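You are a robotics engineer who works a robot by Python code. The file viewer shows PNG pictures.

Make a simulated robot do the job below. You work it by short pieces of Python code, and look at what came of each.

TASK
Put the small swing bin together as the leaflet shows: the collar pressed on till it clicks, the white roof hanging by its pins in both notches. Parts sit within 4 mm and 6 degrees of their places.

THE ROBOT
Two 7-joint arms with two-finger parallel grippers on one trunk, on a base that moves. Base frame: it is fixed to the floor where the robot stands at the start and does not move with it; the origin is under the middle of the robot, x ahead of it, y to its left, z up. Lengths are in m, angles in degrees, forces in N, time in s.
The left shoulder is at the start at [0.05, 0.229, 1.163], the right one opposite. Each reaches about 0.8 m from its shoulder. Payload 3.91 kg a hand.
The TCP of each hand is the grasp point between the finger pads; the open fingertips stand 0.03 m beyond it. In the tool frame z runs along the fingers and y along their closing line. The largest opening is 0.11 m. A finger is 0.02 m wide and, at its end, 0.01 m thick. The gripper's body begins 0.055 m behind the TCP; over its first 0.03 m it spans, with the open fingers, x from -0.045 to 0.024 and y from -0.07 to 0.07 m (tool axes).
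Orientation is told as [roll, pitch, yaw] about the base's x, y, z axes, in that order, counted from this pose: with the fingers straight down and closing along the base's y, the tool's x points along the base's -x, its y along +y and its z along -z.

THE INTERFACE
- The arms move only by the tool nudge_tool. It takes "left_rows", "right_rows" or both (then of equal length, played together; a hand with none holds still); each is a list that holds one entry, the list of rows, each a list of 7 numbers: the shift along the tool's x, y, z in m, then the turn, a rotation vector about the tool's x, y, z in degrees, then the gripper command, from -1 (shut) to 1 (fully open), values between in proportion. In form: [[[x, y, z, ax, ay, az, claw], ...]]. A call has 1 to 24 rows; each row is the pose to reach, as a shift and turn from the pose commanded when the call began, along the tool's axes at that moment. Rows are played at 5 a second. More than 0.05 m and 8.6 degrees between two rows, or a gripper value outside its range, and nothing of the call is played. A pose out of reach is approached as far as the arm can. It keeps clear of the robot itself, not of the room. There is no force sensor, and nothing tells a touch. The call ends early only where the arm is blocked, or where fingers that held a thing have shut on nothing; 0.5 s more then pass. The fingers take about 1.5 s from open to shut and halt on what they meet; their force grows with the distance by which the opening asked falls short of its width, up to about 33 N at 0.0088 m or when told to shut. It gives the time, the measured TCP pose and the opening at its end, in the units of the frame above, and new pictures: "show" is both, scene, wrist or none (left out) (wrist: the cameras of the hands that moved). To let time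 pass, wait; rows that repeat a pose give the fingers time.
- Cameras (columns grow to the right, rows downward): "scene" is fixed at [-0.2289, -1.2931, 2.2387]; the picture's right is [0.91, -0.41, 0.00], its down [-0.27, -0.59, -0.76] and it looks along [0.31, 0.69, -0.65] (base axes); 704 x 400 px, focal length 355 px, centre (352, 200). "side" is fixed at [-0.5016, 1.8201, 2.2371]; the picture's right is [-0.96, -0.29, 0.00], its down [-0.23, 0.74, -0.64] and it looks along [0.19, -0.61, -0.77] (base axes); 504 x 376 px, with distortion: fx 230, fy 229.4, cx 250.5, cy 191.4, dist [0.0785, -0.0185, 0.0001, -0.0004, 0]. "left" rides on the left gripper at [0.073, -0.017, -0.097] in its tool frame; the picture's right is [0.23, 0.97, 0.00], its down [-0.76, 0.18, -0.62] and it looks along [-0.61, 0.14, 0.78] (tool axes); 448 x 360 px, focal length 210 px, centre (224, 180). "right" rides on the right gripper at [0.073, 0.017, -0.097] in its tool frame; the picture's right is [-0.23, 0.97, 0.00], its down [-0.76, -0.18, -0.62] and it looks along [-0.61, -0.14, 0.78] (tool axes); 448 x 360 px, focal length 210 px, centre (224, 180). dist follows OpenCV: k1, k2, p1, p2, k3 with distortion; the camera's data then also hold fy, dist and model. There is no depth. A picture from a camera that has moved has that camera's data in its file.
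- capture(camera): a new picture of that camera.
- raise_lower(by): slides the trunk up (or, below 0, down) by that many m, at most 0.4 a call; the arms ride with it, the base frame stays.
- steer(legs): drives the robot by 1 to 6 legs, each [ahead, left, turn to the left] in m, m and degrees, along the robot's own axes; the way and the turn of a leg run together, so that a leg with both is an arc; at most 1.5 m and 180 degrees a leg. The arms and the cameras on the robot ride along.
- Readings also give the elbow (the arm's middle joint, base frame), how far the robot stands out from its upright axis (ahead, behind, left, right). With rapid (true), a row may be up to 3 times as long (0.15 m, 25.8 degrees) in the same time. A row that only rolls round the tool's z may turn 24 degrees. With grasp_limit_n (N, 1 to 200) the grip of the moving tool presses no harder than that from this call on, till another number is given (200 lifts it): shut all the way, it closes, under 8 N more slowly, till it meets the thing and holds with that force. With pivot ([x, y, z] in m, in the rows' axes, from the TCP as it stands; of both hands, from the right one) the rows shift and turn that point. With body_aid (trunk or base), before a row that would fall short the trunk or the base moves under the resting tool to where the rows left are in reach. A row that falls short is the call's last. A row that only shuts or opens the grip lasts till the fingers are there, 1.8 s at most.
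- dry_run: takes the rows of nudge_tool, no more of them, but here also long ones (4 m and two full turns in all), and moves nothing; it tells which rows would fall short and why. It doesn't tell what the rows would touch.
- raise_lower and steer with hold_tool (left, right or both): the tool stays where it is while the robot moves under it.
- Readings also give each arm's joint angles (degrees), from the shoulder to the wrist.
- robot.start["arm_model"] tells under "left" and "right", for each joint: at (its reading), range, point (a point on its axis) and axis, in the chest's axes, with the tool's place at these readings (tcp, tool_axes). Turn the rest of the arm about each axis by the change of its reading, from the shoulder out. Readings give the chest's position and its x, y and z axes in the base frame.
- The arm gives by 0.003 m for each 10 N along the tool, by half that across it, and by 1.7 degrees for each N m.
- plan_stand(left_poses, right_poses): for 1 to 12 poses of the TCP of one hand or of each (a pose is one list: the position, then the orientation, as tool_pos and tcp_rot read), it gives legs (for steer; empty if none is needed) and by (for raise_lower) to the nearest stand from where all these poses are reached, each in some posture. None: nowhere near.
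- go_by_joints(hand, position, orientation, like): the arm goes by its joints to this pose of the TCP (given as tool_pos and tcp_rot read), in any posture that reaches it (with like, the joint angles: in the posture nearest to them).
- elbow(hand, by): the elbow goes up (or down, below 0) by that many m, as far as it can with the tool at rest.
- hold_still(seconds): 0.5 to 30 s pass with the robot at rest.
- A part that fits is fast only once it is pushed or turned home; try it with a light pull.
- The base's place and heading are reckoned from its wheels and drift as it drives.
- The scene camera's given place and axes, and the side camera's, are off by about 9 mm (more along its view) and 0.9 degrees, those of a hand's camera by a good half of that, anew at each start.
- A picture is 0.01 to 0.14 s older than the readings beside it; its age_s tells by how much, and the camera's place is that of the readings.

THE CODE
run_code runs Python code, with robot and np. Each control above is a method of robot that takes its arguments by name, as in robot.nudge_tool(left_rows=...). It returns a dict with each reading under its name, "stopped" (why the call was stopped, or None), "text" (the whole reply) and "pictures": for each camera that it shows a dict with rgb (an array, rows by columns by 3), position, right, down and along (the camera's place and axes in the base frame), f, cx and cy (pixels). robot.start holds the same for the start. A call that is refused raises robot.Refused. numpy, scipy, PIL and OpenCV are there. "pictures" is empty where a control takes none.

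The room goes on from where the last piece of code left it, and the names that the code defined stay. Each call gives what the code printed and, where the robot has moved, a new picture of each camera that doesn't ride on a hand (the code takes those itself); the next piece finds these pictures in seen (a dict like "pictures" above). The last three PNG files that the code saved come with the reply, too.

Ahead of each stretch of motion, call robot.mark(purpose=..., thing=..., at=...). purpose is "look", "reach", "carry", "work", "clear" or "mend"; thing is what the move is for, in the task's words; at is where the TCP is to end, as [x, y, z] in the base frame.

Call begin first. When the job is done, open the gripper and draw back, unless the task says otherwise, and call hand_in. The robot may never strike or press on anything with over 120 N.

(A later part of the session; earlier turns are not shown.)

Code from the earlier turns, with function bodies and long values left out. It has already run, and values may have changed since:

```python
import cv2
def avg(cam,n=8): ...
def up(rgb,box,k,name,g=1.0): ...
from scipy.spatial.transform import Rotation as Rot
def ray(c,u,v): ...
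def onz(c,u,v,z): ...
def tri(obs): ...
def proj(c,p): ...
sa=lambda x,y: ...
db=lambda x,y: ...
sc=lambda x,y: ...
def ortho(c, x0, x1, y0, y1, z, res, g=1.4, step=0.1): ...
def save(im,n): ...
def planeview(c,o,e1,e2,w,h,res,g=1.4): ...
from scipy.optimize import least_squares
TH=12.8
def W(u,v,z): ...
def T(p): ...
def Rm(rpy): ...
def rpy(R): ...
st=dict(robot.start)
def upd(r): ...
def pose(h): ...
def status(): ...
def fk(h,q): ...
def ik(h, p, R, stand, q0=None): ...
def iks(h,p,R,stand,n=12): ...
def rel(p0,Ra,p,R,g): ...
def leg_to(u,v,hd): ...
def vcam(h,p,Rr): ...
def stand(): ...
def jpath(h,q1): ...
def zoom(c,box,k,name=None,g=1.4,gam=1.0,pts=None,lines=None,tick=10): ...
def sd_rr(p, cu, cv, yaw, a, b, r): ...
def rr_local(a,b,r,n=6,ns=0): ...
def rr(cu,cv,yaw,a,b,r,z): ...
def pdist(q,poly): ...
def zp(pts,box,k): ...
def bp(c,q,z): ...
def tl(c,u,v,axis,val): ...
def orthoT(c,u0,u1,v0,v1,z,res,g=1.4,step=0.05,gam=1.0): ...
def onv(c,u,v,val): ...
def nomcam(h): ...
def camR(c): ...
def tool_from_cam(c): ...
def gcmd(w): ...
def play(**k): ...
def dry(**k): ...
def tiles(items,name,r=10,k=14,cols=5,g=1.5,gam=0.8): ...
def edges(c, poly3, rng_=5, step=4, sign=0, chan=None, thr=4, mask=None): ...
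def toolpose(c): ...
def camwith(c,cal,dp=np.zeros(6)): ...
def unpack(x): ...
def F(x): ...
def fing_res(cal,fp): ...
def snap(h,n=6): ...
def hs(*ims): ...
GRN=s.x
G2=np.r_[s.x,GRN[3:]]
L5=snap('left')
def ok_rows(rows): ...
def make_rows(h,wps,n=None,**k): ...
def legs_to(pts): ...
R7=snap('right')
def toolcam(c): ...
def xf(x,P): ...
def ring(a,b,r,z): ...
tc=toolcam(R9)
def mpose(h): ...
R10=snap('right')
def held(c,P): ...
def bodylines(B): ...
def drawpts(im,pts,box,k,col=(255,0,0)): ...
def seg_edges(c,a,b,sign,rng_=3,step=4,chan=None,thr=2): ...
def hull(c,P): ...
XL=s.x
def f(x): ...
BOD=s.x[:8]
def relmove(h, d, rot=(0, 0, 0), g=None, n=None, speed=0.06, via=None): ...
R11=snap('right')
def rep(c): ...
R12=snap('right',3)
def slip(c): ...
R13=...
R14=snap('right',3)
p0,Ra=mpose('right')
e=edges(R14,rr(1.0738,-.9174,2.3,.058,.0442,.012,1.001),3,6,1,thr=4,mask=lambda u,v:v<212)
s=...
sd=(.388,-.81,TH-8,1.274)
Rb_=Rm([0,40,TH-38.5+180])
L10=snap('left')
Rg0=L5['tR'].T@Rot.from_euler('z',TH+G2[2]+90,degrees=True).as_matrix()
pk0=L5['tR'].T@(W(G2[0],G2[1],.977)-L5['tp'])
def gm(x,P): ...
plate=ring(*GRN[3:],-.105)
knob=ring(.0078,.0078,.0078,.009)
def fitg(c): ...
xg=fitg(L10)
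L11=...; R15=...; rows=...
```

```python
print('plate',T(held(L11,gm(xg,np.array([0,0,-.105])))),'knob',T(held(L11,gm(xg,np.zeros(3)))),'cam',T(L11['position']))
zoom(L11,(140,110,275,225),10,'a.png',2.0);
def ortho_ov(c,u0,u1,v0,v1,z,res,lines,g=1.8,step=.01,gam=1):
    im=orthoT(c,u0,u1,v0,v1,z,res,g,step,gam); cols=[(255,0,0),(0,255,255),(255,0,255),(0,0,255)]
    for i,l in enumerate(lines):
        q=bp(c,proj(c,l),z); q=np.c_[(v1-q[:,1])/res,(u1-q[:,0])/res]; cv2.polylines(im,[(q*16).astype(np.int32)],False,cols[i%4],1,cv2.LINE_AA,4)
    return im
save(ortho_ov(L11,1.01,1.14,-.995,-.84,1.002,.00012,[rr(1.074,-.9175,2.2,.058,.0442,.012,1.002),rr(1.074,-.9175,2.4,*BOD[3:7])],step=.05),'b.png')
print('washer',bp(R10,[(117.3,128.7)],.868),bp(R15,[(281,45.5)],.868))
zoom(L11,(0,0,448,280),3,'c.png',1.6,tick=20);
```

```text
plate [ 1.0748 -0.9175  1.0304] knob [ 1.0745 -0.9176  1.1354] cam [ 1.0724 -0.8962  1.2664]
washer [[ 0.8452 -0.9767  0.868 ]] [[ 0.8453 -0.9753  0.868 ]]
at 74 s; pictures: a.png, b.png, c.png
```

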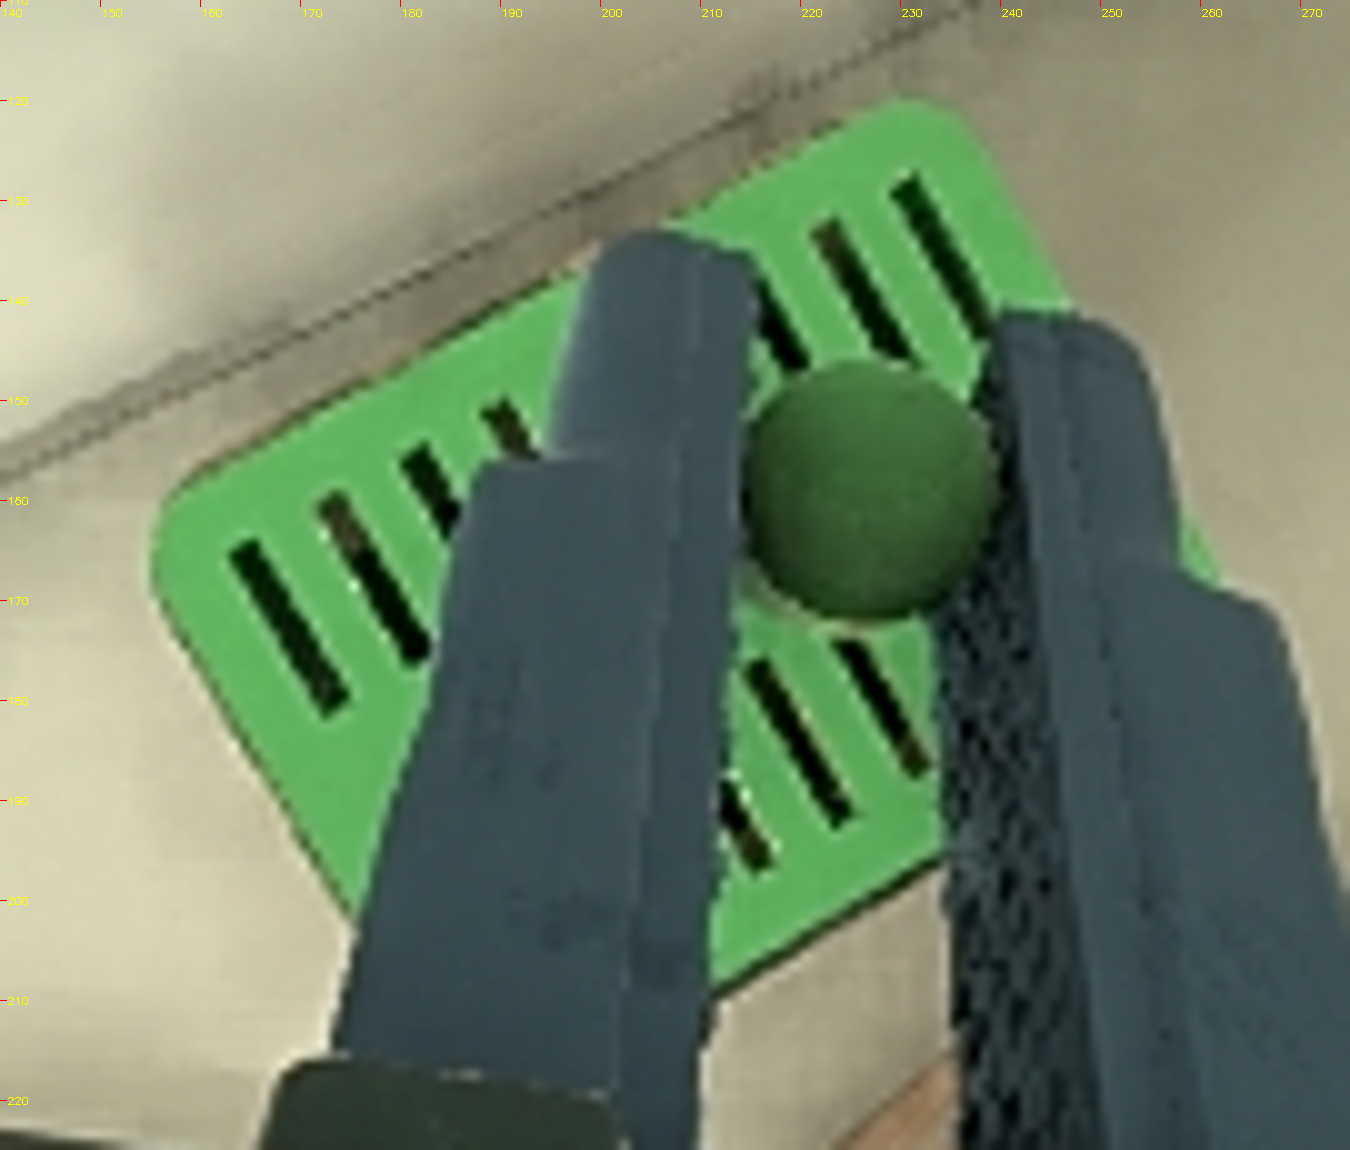

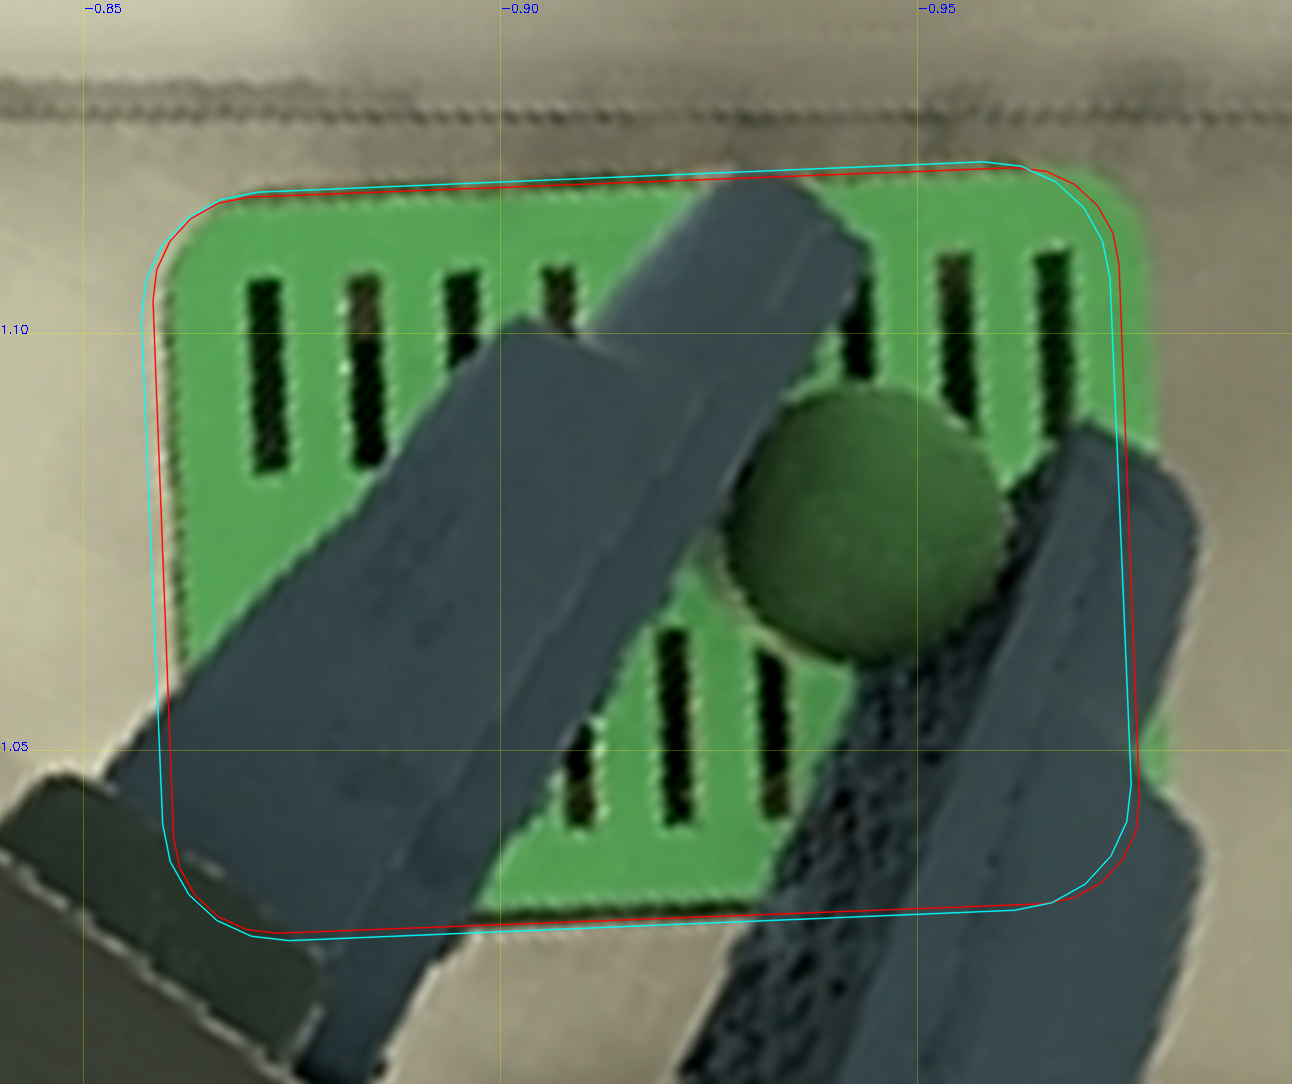

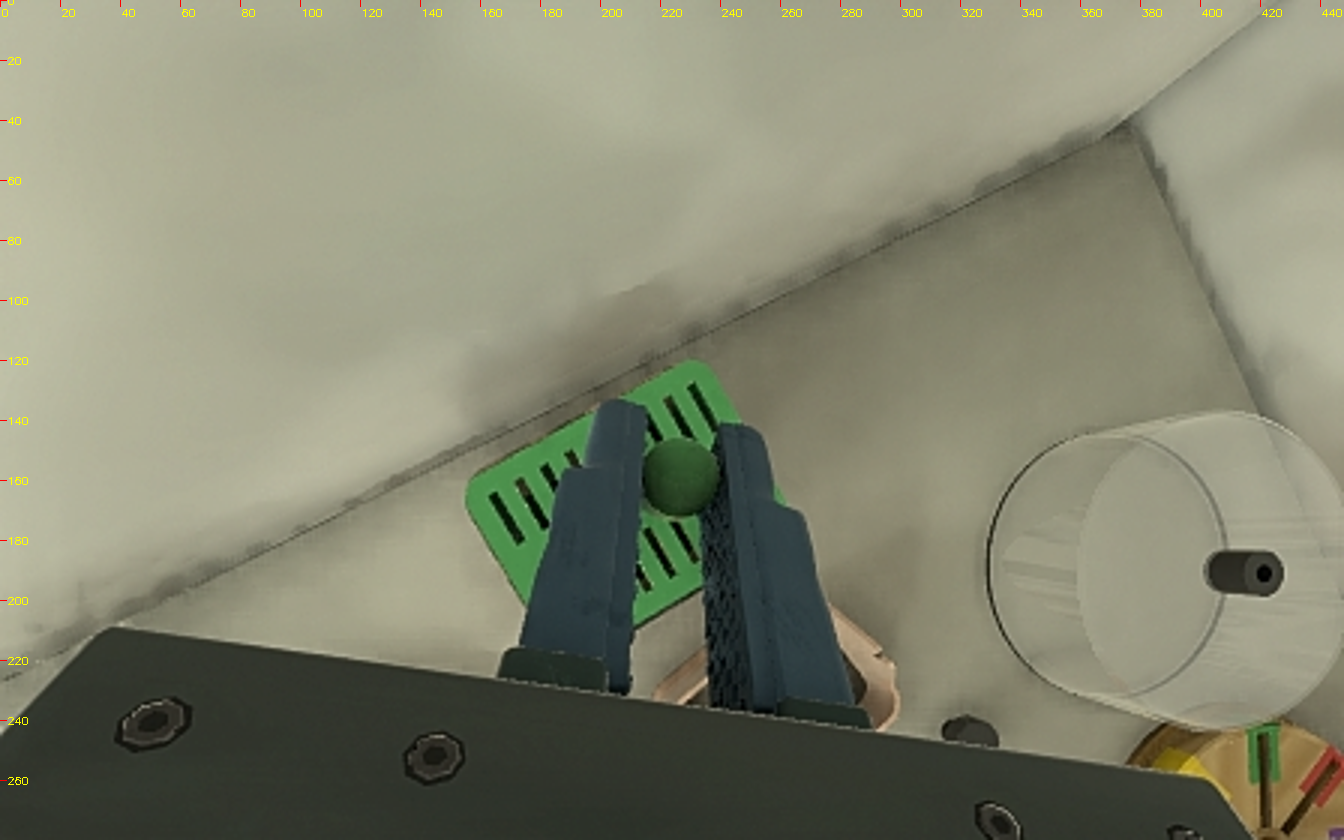

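```python
play(left=relmove('left',(-.0006,-.001,.9835-1.1356),speed=0.07,via=[(-.0006,-.001,-.012)])); status()
L12=snap('left'); x2=fitg(L12)
print('plate',T(held(L12,gm(x2,np.array([0,0,-.105])))),'knob',T(held(L12,gm(x2,np.zeros(3)))))
zoom(L12,(80,40,380,270),4.5,'a.png',1.6,.8,lines=[held(L12,gm(xg,plate)),rr(1.074,-.9185,2.2,.058,.0442,.012,1.002),held(L12,gm(xg,knob))]);
```

```text
["left joints allow a turn about the tool's z of: [190.0, -160.0]"]
t 77.0 stopped None base [0.5585, -0.7048, 4.9] [ 0.3885 -0.811 ] chest [0.56, -0.7036, 1.2747] out [0.714, 0.295, 0.309, 0.448]
left uvz [ 1.0641 -0.9123  0.9996] [-0.3, 39.8, 154.7] w 0.0147 q [80.6, 5.8, -100.1, 49.4, -105.7, 37.7, 23.7] elb [ 0.7723 -0.6195  1.2195]
right uvz [ 0.7508 -0.9586  1.16  ] [0.0, -0.1, -95.2] w 0.1092 q [109.3, 34.4, -96.9, 114.8, -73.9, 87.3, -1.0] elb [ 0.6363 -1.2372  1.3578]
Traceback (most recent call last):
  File "code46", line 3, in <module>
    L12=snap('left'); x2=fitg(L12)
                         ~~~~^^^^^
  File "code44", line 11, in fitg
    s=least_squares(lambda x:np.r_[pdist(e,proj(t,gm(x,plate))),x[:2]*2,x[2]*.5],np.zeros(6)+.01,loss='soft_l1',f_scale=.3); print(s.x,len(e),s.fun.std()); return s.x
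  File "code44", line 11, in <lambda>
    s=least_squares(lambda x:np.r_[pdist(e,proj(t,gm(x,plate))),x[:2]*2,x[2]*.5],np.zeros(6)+.01,loss='soft_l1',f_scale=.3); print(s.x,len(e),s.fun.std()); return s.x
                                   ~~~~~^^^^^^^^^^^^^^^^^^^^^^^
  File "code12", line 17, in pdist
    t=np.clip(((q[:,None]-A)*d).sum(-1)/np.maximum((d*d).sum(-1),1e-12),0,1); e=q[:,None]-(A+t[...,None]*d); n=np.linalg.norm(e,axis=-1); i=n.argmin(1); j=np.arange(len(q))
                ~~~~~~~~~^~
ValueError: operands could not be broadcast together with shapes (1,1,0) (32,2)
at 77 s; pictures: scene, side
```

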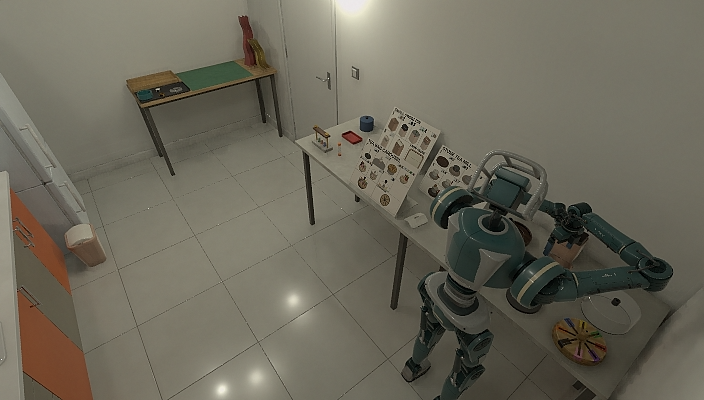

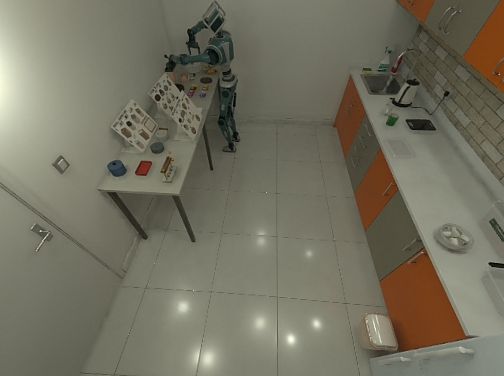

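```python
print('plate',T(held(L12,gm(xg,np.array([0,0,-.105])))),'knob',T(held(L12,gm(xg,np.zeros(3)))))
zoom(L12,(80,40,380,270),4.5,'a.png',1.8,.55,lines=[held(L12,gm(xg,plate)),rr(1.074,-.9185,2.2,.058,.0442,.012,1.002),held(L12,gm(xg,knob))]);
```

```text
plate [ 1.0729 -0.9186  0.881 ] knob [ 1.0726 -0.9186  0.986 ]
at 77 s; pictures: a.png
```

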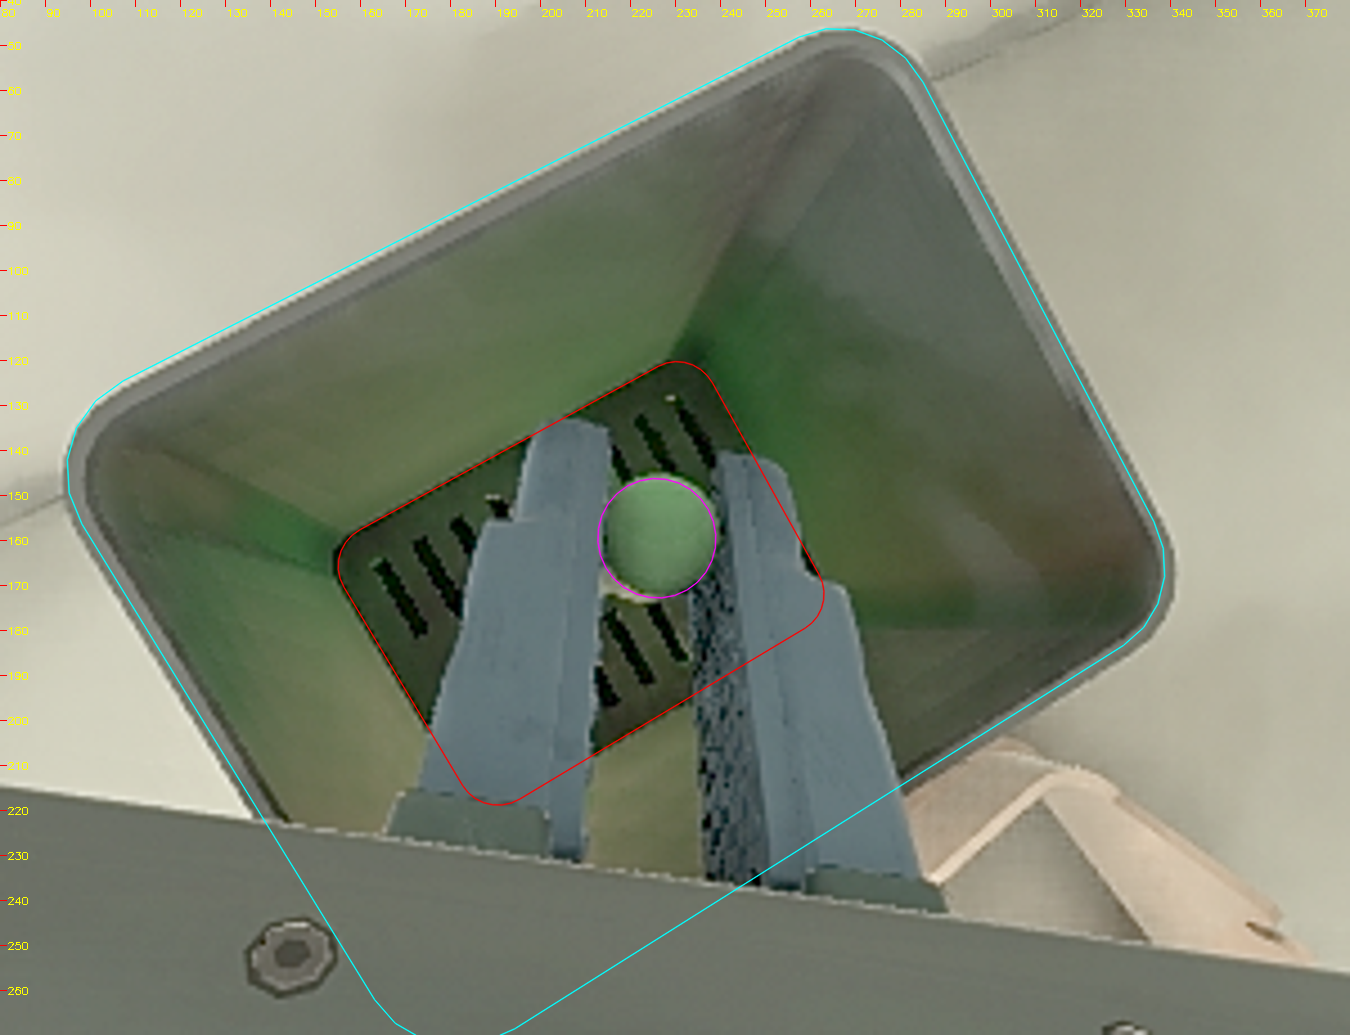

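```python
def chest2w(x,y,z):
    s=stand(); return W(s[0],s[1],z)+Rot.from_euler('z',s[2],degrees=True).apply([x,y,0])
pp=chest2w(.45,.39,1.24); Rp=Rm([0,40,stand()[2]+180-12])
robot.mark(purpose='clear',thing='green drain insert',at=pp.tolist())
play(left=[[0,0,0,0,0,0,gcmd(0.026)]])
L13=snap('left',4)
p0,Ra=mpose('left')
rows=make_rows('left',[(p0+W(-.003,.002,.05),Ra,None),(p0+W(-.06,.12,.19),Ra,None),(pp,Rp,None)],speed=0.16,start=(p0,Ra))
t=robot.dry_run(left_rows=[rows.tolist()])['text']; print(t)
if 'every row' in t: play(left=rows)
status()
save(hs(zoom(L12,(130,100,300,240),4,None,1.8,.55,tick=20),zoom(L13,(130,100,300,240),4,None,1.8,.55,tick=20)),'a.png')
for sd in[(.335,-.67,TH+35,1.274),(.345,-.64,TH+30,1.274),(.33,-.70,TH+40,1.274)]:
    print(sd)
    for nm,p,y in[('body hi',W(1.074,-.918,1.12),-88),('body lo',W(1.074,-.918,1.02),-88),('collar',W(.925,-.95,.91),-82),('roof',W(.63,-.315,.925),-6),('roof hi',W(.63,-.315,1.05),-6)]:
        print(nm,ik('right',p,Rm([0,0,TH+y]),sd,[95,20,-100,60,-85,80,-50]))
```

```text
["left joints allow a turn about the tool's z of: [190.0, -160.0]"]
every row is in reach
["left joints allow a turn about the tool's z of: [190.0, -150.0]"]
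t 81.9 stopped None base [0.5584, -0.7048, 4.9] [ 0.3884 -0.811 ] chest [0.5601, -0.7037, 1.2748] out [0.48, 0.295, 0.598, 0.448]
left uvz [ 0.8884 -0.4871  1.2396] [-0.2, 40.2, 172.6] w 0.026 q [110.6, 88.8, -89.0, 117.0, -91.7, 70.6, 18.0] elb [ 0.5401 -0.2872  1.2851]
right uvz [ 0.7509 -0.9587  1.1599] [0.0, -0.1, -95.2] w 0.1092 q [109.3, 34.4, -97.0, 114.8, -73.9, 87.3, -1.0] elb [ 0.6363 -1.2372  1.3578]
(0.335, -0.67, 47.8, 1.274)
body hi (array([ 101.,   67., -101.,   47.,  -86.,   92.,  -77.]), 0.0, 0.575, array([ 0.7794, -0.9768,  1.2974]))
body lo (array([  88.,   66., -102.,   46.,  -81.,   79.,  -78.]), 0.0, 0.577, array([ 0.7831, -0.9714,  1.264 ]))
collar (array([  81.,   89., -114.,   87.,  -89.,   57.,  -65.]), 0.0, 0.468, array([ 0.7025, -1.0702,  1.2625]))
roof (array([  79.,  -12., -107.,   58.,  -92.,   72.,  -66.]), 0.0, 0.552, array([ 0.6978, -0.5923,  1.2094]))
roof hi (array([ 92.,  -9., -99.,  67., -85.,  82., -63.]), 0.0, 0.529, array([ 0.717 , -0.5999,  1.2803]))
(0.345, -0.64, 42.8, 1.274)
body hi (array([ 100.,   61., -101.,   43.,  -85.,   92.,  -80.]), 0.0, 0.582, array([ 0.7763, -0.9584,  1.2992]))
body lo (array([  87.,   60., -101.,   42.,  -80.,   80.,  -81.]), 0.0, 0.584, array([ 0.7798, -0.9532,  1.261 ]))
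collar (array([  81.,   85., -113.,   85.,  -88.,   58.,  -68.]), 0.0, 0.477, array([ 0.6939, -1.0577,  1.2592]))
roof (array([  79.,  -14., -108.,   64.,  -93.,   72.,  -64.]), 0.0, 0.538, array([ 0.7081, -0.5891,  1.2106]))
roof hi (array([ 92., -11., -99.,  73., -85.,  82., -61.]), 0.0, 0.515, array([ 0.7255, -0.5969,  1.2821]))
(0.33, -0.7, 52.8, 1.274)
body hi (array([ 102.,   73., -101.,   53.,  -88.,   93.,  -73.]), 0.0, 0.565, array([ 0.7845, -0.9973,  1.2936]))
body lo (array([  89.,   72., -103.,   51.,  -81.,   78.,  -74.]), 0.0, 0.567, array([ 0.7882, -0.9918,  1.2671]))
collar (array([  81.,   94., -114.,   91.,  -90.,   56.,  -61.]), 0.0, 0.458, array([ 0.7128, -1.0831,  1.2662]))
roof (array([  78.,  -11., -106.,   53.,  -91.,   72.,  -68.]), 0.0, 0.563, array([ 0.6895, -0.5946,  1.208 ]))
roof hi (array([ 91.,  -7., -99.,  63., -84.,  82., -64.]), 0.0, 0.542, array([ 0.7109, -0.6019,  1.2785]))
at 82 s; pictures: scene, side, a.png
```

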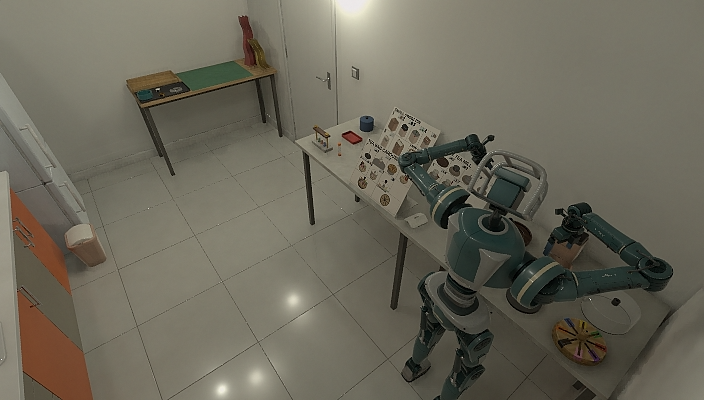

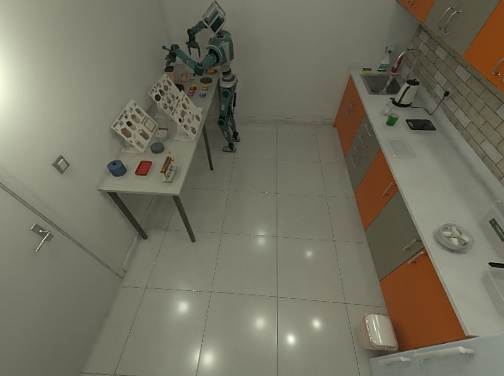

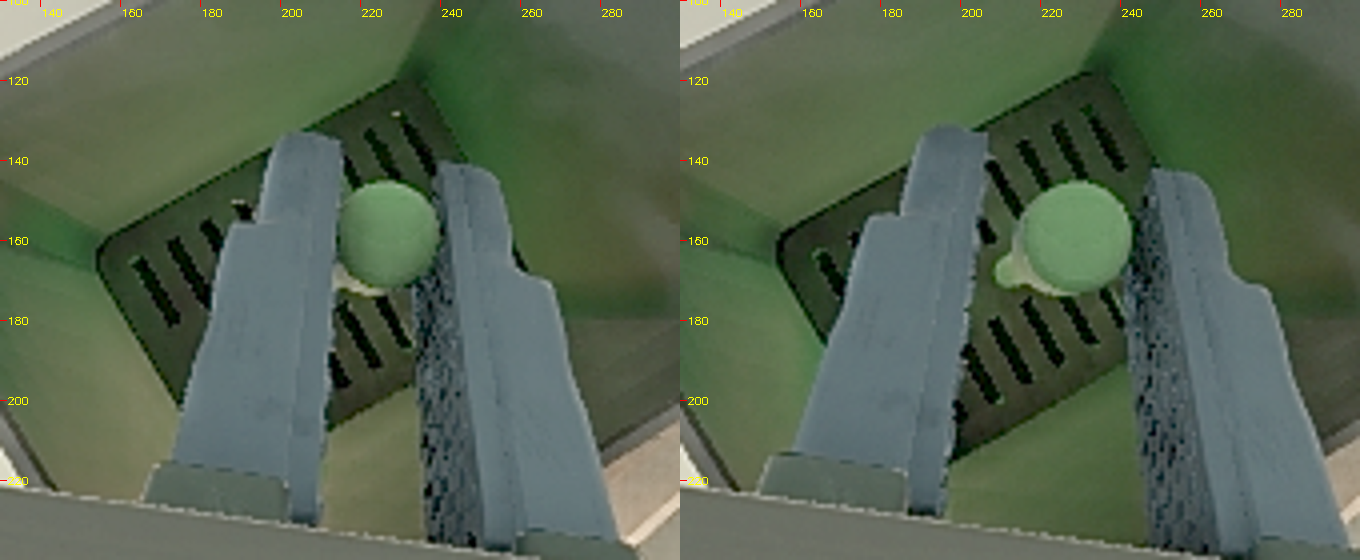

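```python
robot.mark(purpose='reach',thing='collar',at=W(.927,-.95,.91).tolist())
Rk=Rm([0,0,TH-90+8])
rows=make_rows('right',[(W(.927,-.95,1.0),Rk,1)],speed=0.15,start=mpose('right'))
dry(right=np.vstack([rows,rel(*pose('right'),W(.927,-.95,.905),Rk,1)]))
play(right=rows); status()
R16=snap('right')
zoom(R16,(0,0,448,280),3,'a.png',1.6,tick=20); zoom(R16,(130,20,310,200),7,'b.png',1.7);
```

```text
every row is in reach
["right joints allow a turn about the tool's z of: [230.0, -110.0]"]
t 84.2 stopped None base [0.5584, -0.7048, 4.9] [ 0.3884 -0.811 ] chest [0.56, -0.7038, 1.2749] out [0.622, 0.295, 0.598, 0.352]
left uvz [ 0.8883 -0.4884  1.2405] [-0.2, 40.2, 172.6] w 0.026 q [110.6, 88.7, -88.9, 117.1, -91.8, 70.7, 18.1] elb [ 0.5388 -0.288   1.2826]
right uvz [ 0.9272 -0.9507  1.0007] [-0.1, 0.3, -69.2] w 0.1092 q [87.6, 13.5, -102.5, 65.3, -86.3, 77.1, -54.5] elb [ 0.7011 -1.1381  1.2599]
at 84 s; pictures: scene, side, a.png, b.png
```

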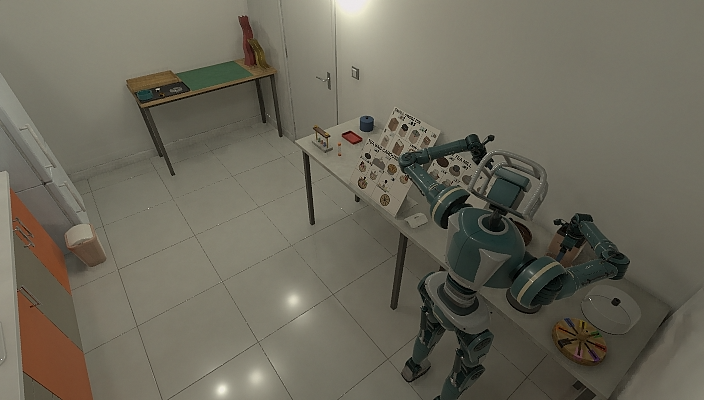

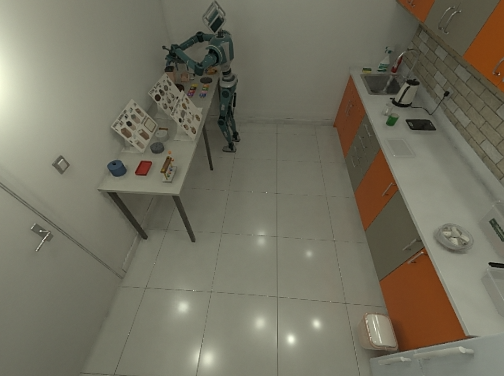

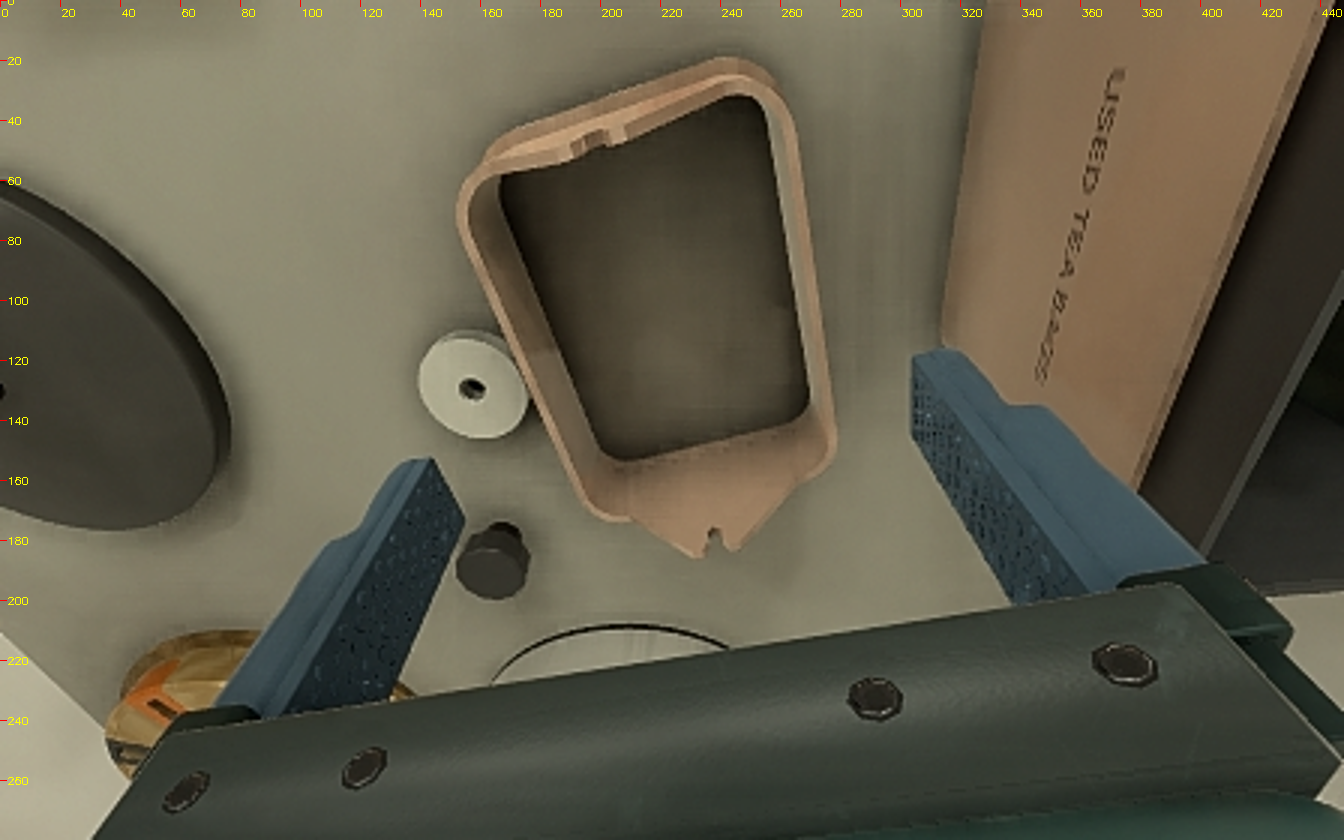

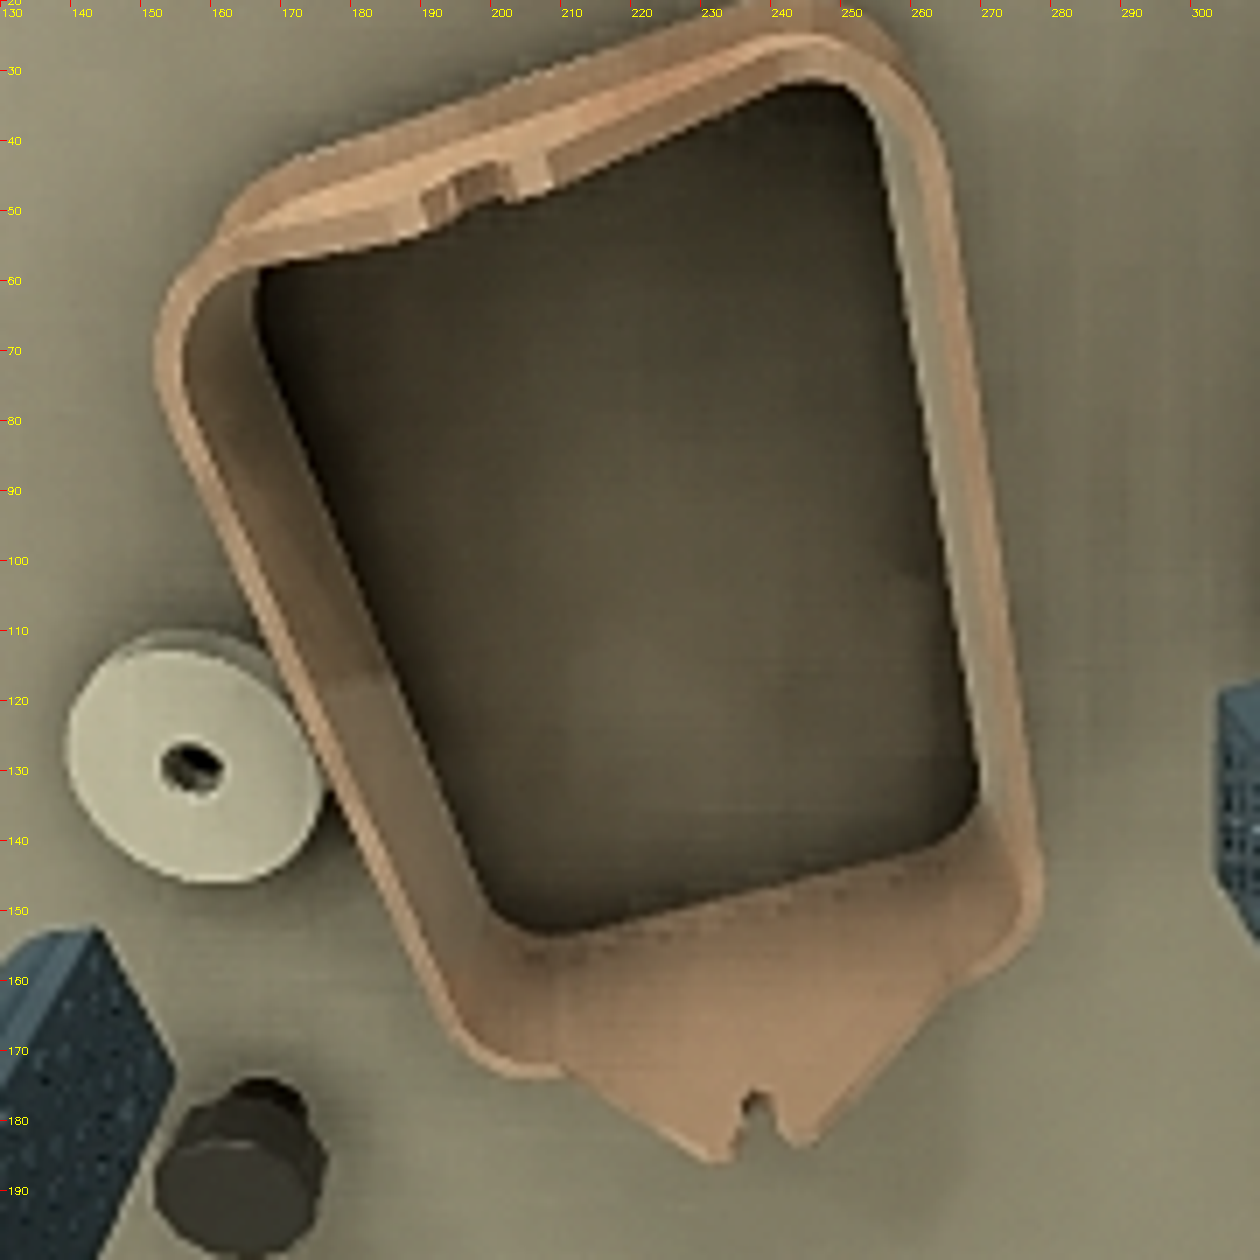

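```python
w16=bp(R16,[(157.5,129.7)],.868)[0]; w7=bp(R7,[(342.8,108.7)],.868)[0]; print(w16,w7)
co=zp([(155,355),(175,290),(165,410),(240,590),(370,880),(440,1020),(480,1066),(530,1079),(985,975),(1030,935),(1044,880),(1020,700),(985,440),(950,180),(925,100),(870,50),(810,35)],(130,20),7)
ci=zp([(183,360),(203,300),(270,605),(340,760),(460,1010)],(130,20),7)
cl=zp([(257,320),(330,515),(420,740),(485,895),(540,934),(700,902),(930,846),(978,795),(945,560),(900,260),(880,140)],(130,20),7)
cs=zp([(290,163),(400,122),(550,66),(700,10),(235,207)],(130,20),7)
o7=zp([(1440,140),(1415,300),(1390,480),(1370,630),(858,400),(868,600),(878,790)],(350-85,25),8)
i7=zp([(880,390),(888,600),(897,790),(1415,140),(1358,620),(905,335)],(350-85,25),8)
s7=zp([(727,370),(745,550),(770,740),(800,243),(1000,150),(1200,62)],(350-85,25),8)
l7=zp([(1238,300),(1225,520),(1200,600),(1100,652),(920,725)],(350-85,25),8)
off=w16-w7
def f(x):
    cu,cv,yaw,a,b,r,z1,w,zl,ws,wl,du,dv=x; A=(cu,cv,yaw,a,b,r); e=off+[du,dv,0]
    return np.r_[sd_rr(bp(R16,co,z1),*A),sd_rr(bp(R16,ci,z1),*A)+w,sd_rr(bp(R16,cl,zl),*A)+wl,sd_rr(bp(R16,cs,.861),*A)-ws,.5*sd_rr(bp(R7,o7,z1)+e,*A),.5*(sd_rr(bp(R7,i7,z1)+e,*A)+w),.5*(sd_rr(bp(R7,s7,.861)+e,*A)-ws),.5*(sd_rr(bp(R7,l7,zl)+e,*A)+wl),du*.5,dv*.5]*1000
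s=least_squares(f,[.922,-.95,10,.0617,.0477,.015,.90,.0025,.87,.003,.002,0,0],x_scale=[1e-3,1e-3,1]+[1e-3]*10); print(s.x,s.fun.round(1)); COL=s.x
def locpt(c,q,A,yloc):
    # intersect the ray with the plane local-y = yloc of the rounded box A; gives local (x,y,z)
    o,d=ray(c,*q); Rz=Rot.from_euler('z',A[2],degrees=True).as_matrix(); o=Rz.T@(T(o)-[A[0],A[1],0]); d=Rz.T@T(d); return o+d*(yloc-o[1])/d[1]
for q in zp([(757,1091),(742,1100),(772,1098),(745,1128),(779,1122),(733,1160),(797,1146),(705,1160),(815,1142),(565,1073),(950,990)],(130,20),7): print(locpt(R16,q,COL,-COL[3]))
```

```text
[ 0.8452 -0.9769  0.868 ] [ 0.8448 -0.9765  0.868 ]
[ 0.9258 -0.9522 10.9472  0.0627  0.0484  0.0169  0.9058  0.0034  0.8633
  0.0035  0.0026  0.0003 -0.0003] [-0.3 -0.6 -0.4  0.3  0.7 -0.2  0.4 -0.1 -0.3 -0.  -0.1 -0.   0.1  0.2
  0.5  0.4  0.4 -0.1 -0.2  0.8  0.7 -0.6 -0.3 -0.   0.2  0.   0.3  0.1
  0.6  0.4 -0.4  0.1 -0.  -0.1  0.   0.3  0.6  0.2  0.  -0.4 -0.6 -0.4
 -0.1 -0.1 -0.1 -0.3 -0.3 -0.3  0.  -0.2 -0.1  0.1  0.  -0.7 -0.2 -0.6
 -0.8 -0.2  0.1 -0.2 -1.  -0.6  0.1 -0.1]
[-0.0005 -0.0627  0.9208]
[-0.0029 -0.0627  0.9222]
[ 0.0018 -0.0627  0.9233]
[-0.0027 -0.0627  0.9292]
[ 0.0025 -0.0627  0.9295]
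[-0.0048 -0.0627  0.936 ]
[ 0.0048 -0.0627  0.9359]
[-0.009  -0.0627  0.9346]
[ 0.0074 -0.0627  0.9359]
[-0.0325 -0.0627  0.9042]
[ 0.0316 -0.0627  0.9057]
at 84 s; pictures: none, as the robot has not moved
```

```python
Rk=Rm([0,0,TH-90+COL[2]])
rows=make_rows('right',[(W(COL[0],COL[1],.96),Rk,1),(W(COL[0],COL[1],.907),Rk,1)],speed=0.08,start=(R16['tp'],R16['tR']))
rows=np.vstack([rows,np.r_[rows[-1,:6],-1]])
play(right=rows,grasp_limit_n=200); status()
R17=snap('right')
def collines(A,dz=0): return [rr(*A[:6],A[6]+dz),rr(*A[:3],A[3]+A[9],A[4]+A[9],A[5]+A[9],.861+dz),rr(*A[:3],A[3]-A[10],A[4]-A[10],A[5]-A[10],A[8]+dz)]
zoom(R17,(90,0,340,240),5,'a.png',1.7,lines=collines(COL));
```

```text
["right joints allow a turn about the tool's z of: [230.0, -110.0]"]
t 87.0 stopped None base [0.5584, -0.7048, 4.9] [ 0.3884 -0.811 ] chest [0.56, -0.7037, 1.2748] out [0.615, 0.295, 0.598, 0.332]
left uvz [ 0.8883 -0.4882  1.2405] [-0.2, 40.2, 172.7] w 0.026 q [110.6, 88.7, -88.9, 117.1, -91.7, 70.7, 18.1] elb [ 0.5388 -0.288   1.2826]
right uvz [ 0.9268 -0.9524  0.9077] [-0.1, -0.3, -66.5] w 0.095 q [78.0, 9.4, -105.5, 56.1, -90.6, 69.2, -60.2] elb [ 0.7008 -1.1181  1.2043]
at 87 s; pictures: scene, side, a.png
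```

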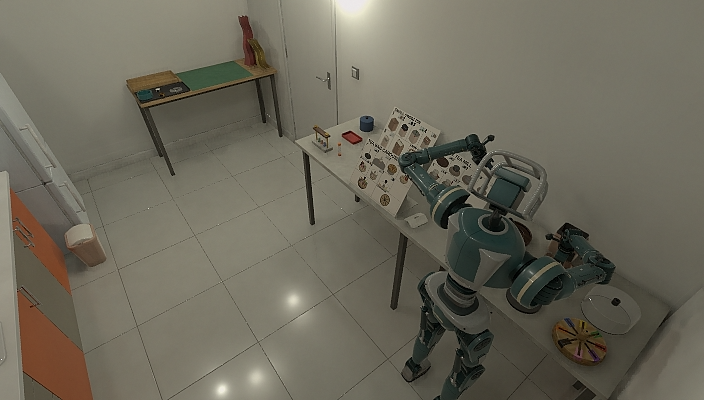

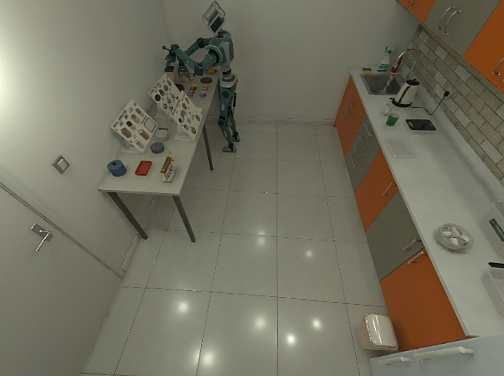

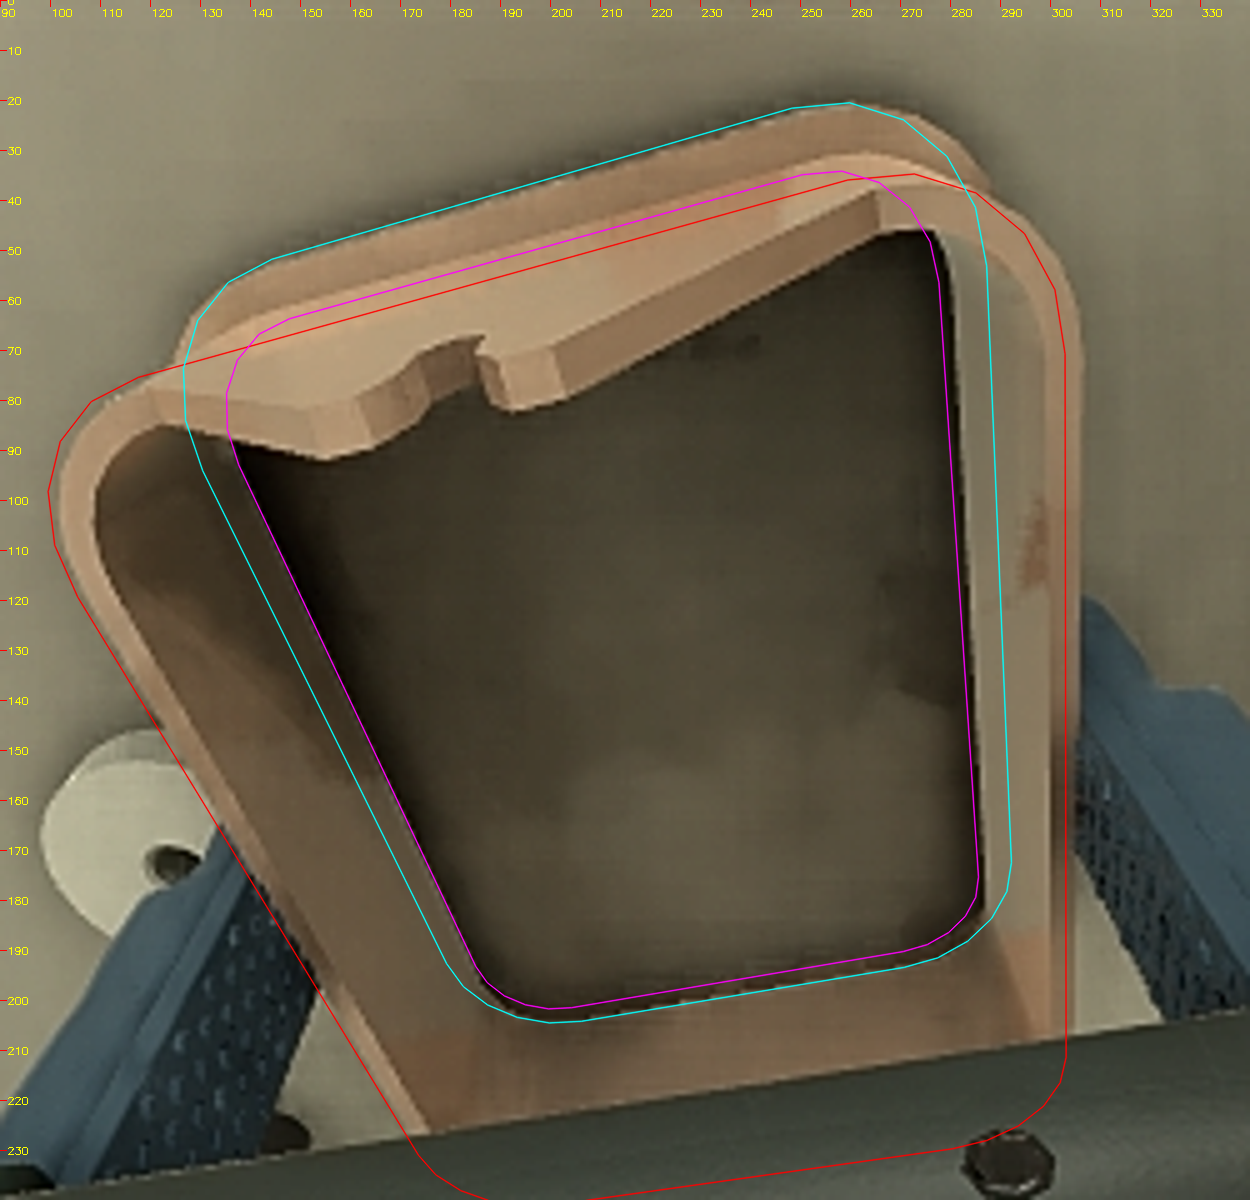

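```python
robot.mark(purpose='carry',thing='collar',at=W(1.074,-.918,1.028).tolist())
Rk2=Rm([0,0,TH-90+2.4])
rows=make_rows('right',[(W(.928,-.951,.98),Rk,-1),(W(.945,-.942,1.065),Rk2,-1),(W(.965,-.935,1.085),Rk2,-1)],speed=0.13,start=mpose('right'))
play(right=rows)
upd(robot.steer(legs=legs_to([(.343,-.66,TH+31)]),hold_tool='right')); status()
R18=snap('right')
zoom(R18,(0,0,448,280),3,'a.png',1.6,tick=20,lines=[rr(1.074,-.918,2.2,.058,.0442,.012,1.002),rr(1.074,-.918,2.4,*BOD[3:7])]);
```

```text
["right joints allow a turn about the tool's z of: [230.0, -110.0]"]
t 95.0 stopped None base [0.4819, -0.5645, 43.6] [ 0.3449 -0.6572] chest [0.4829, -0.5668, 1.2745] out [0.479, 0.295, 0.598, 0.604]
left uvz [ 0.5312 -0.0944  1.2397] [-0.1, 40.2, -148.5] w 0.026 q [110.6, 88.7, -88.9, 117.1, -91.7, 70.7, 18.1] elb [ 0.1346 -0.1548  1.2805]
right uvz [ 0.9658 -0.9367  1.0847] [0.2, 0.2, -74.5] w 0.095 q [103.1, 86.3, -103.8, 86.5, -89.0, 89.2, -61.7] elb [ 0.6984 -1.0725  1.2767]
at 95 s; pictures: scene, side, a.png
```

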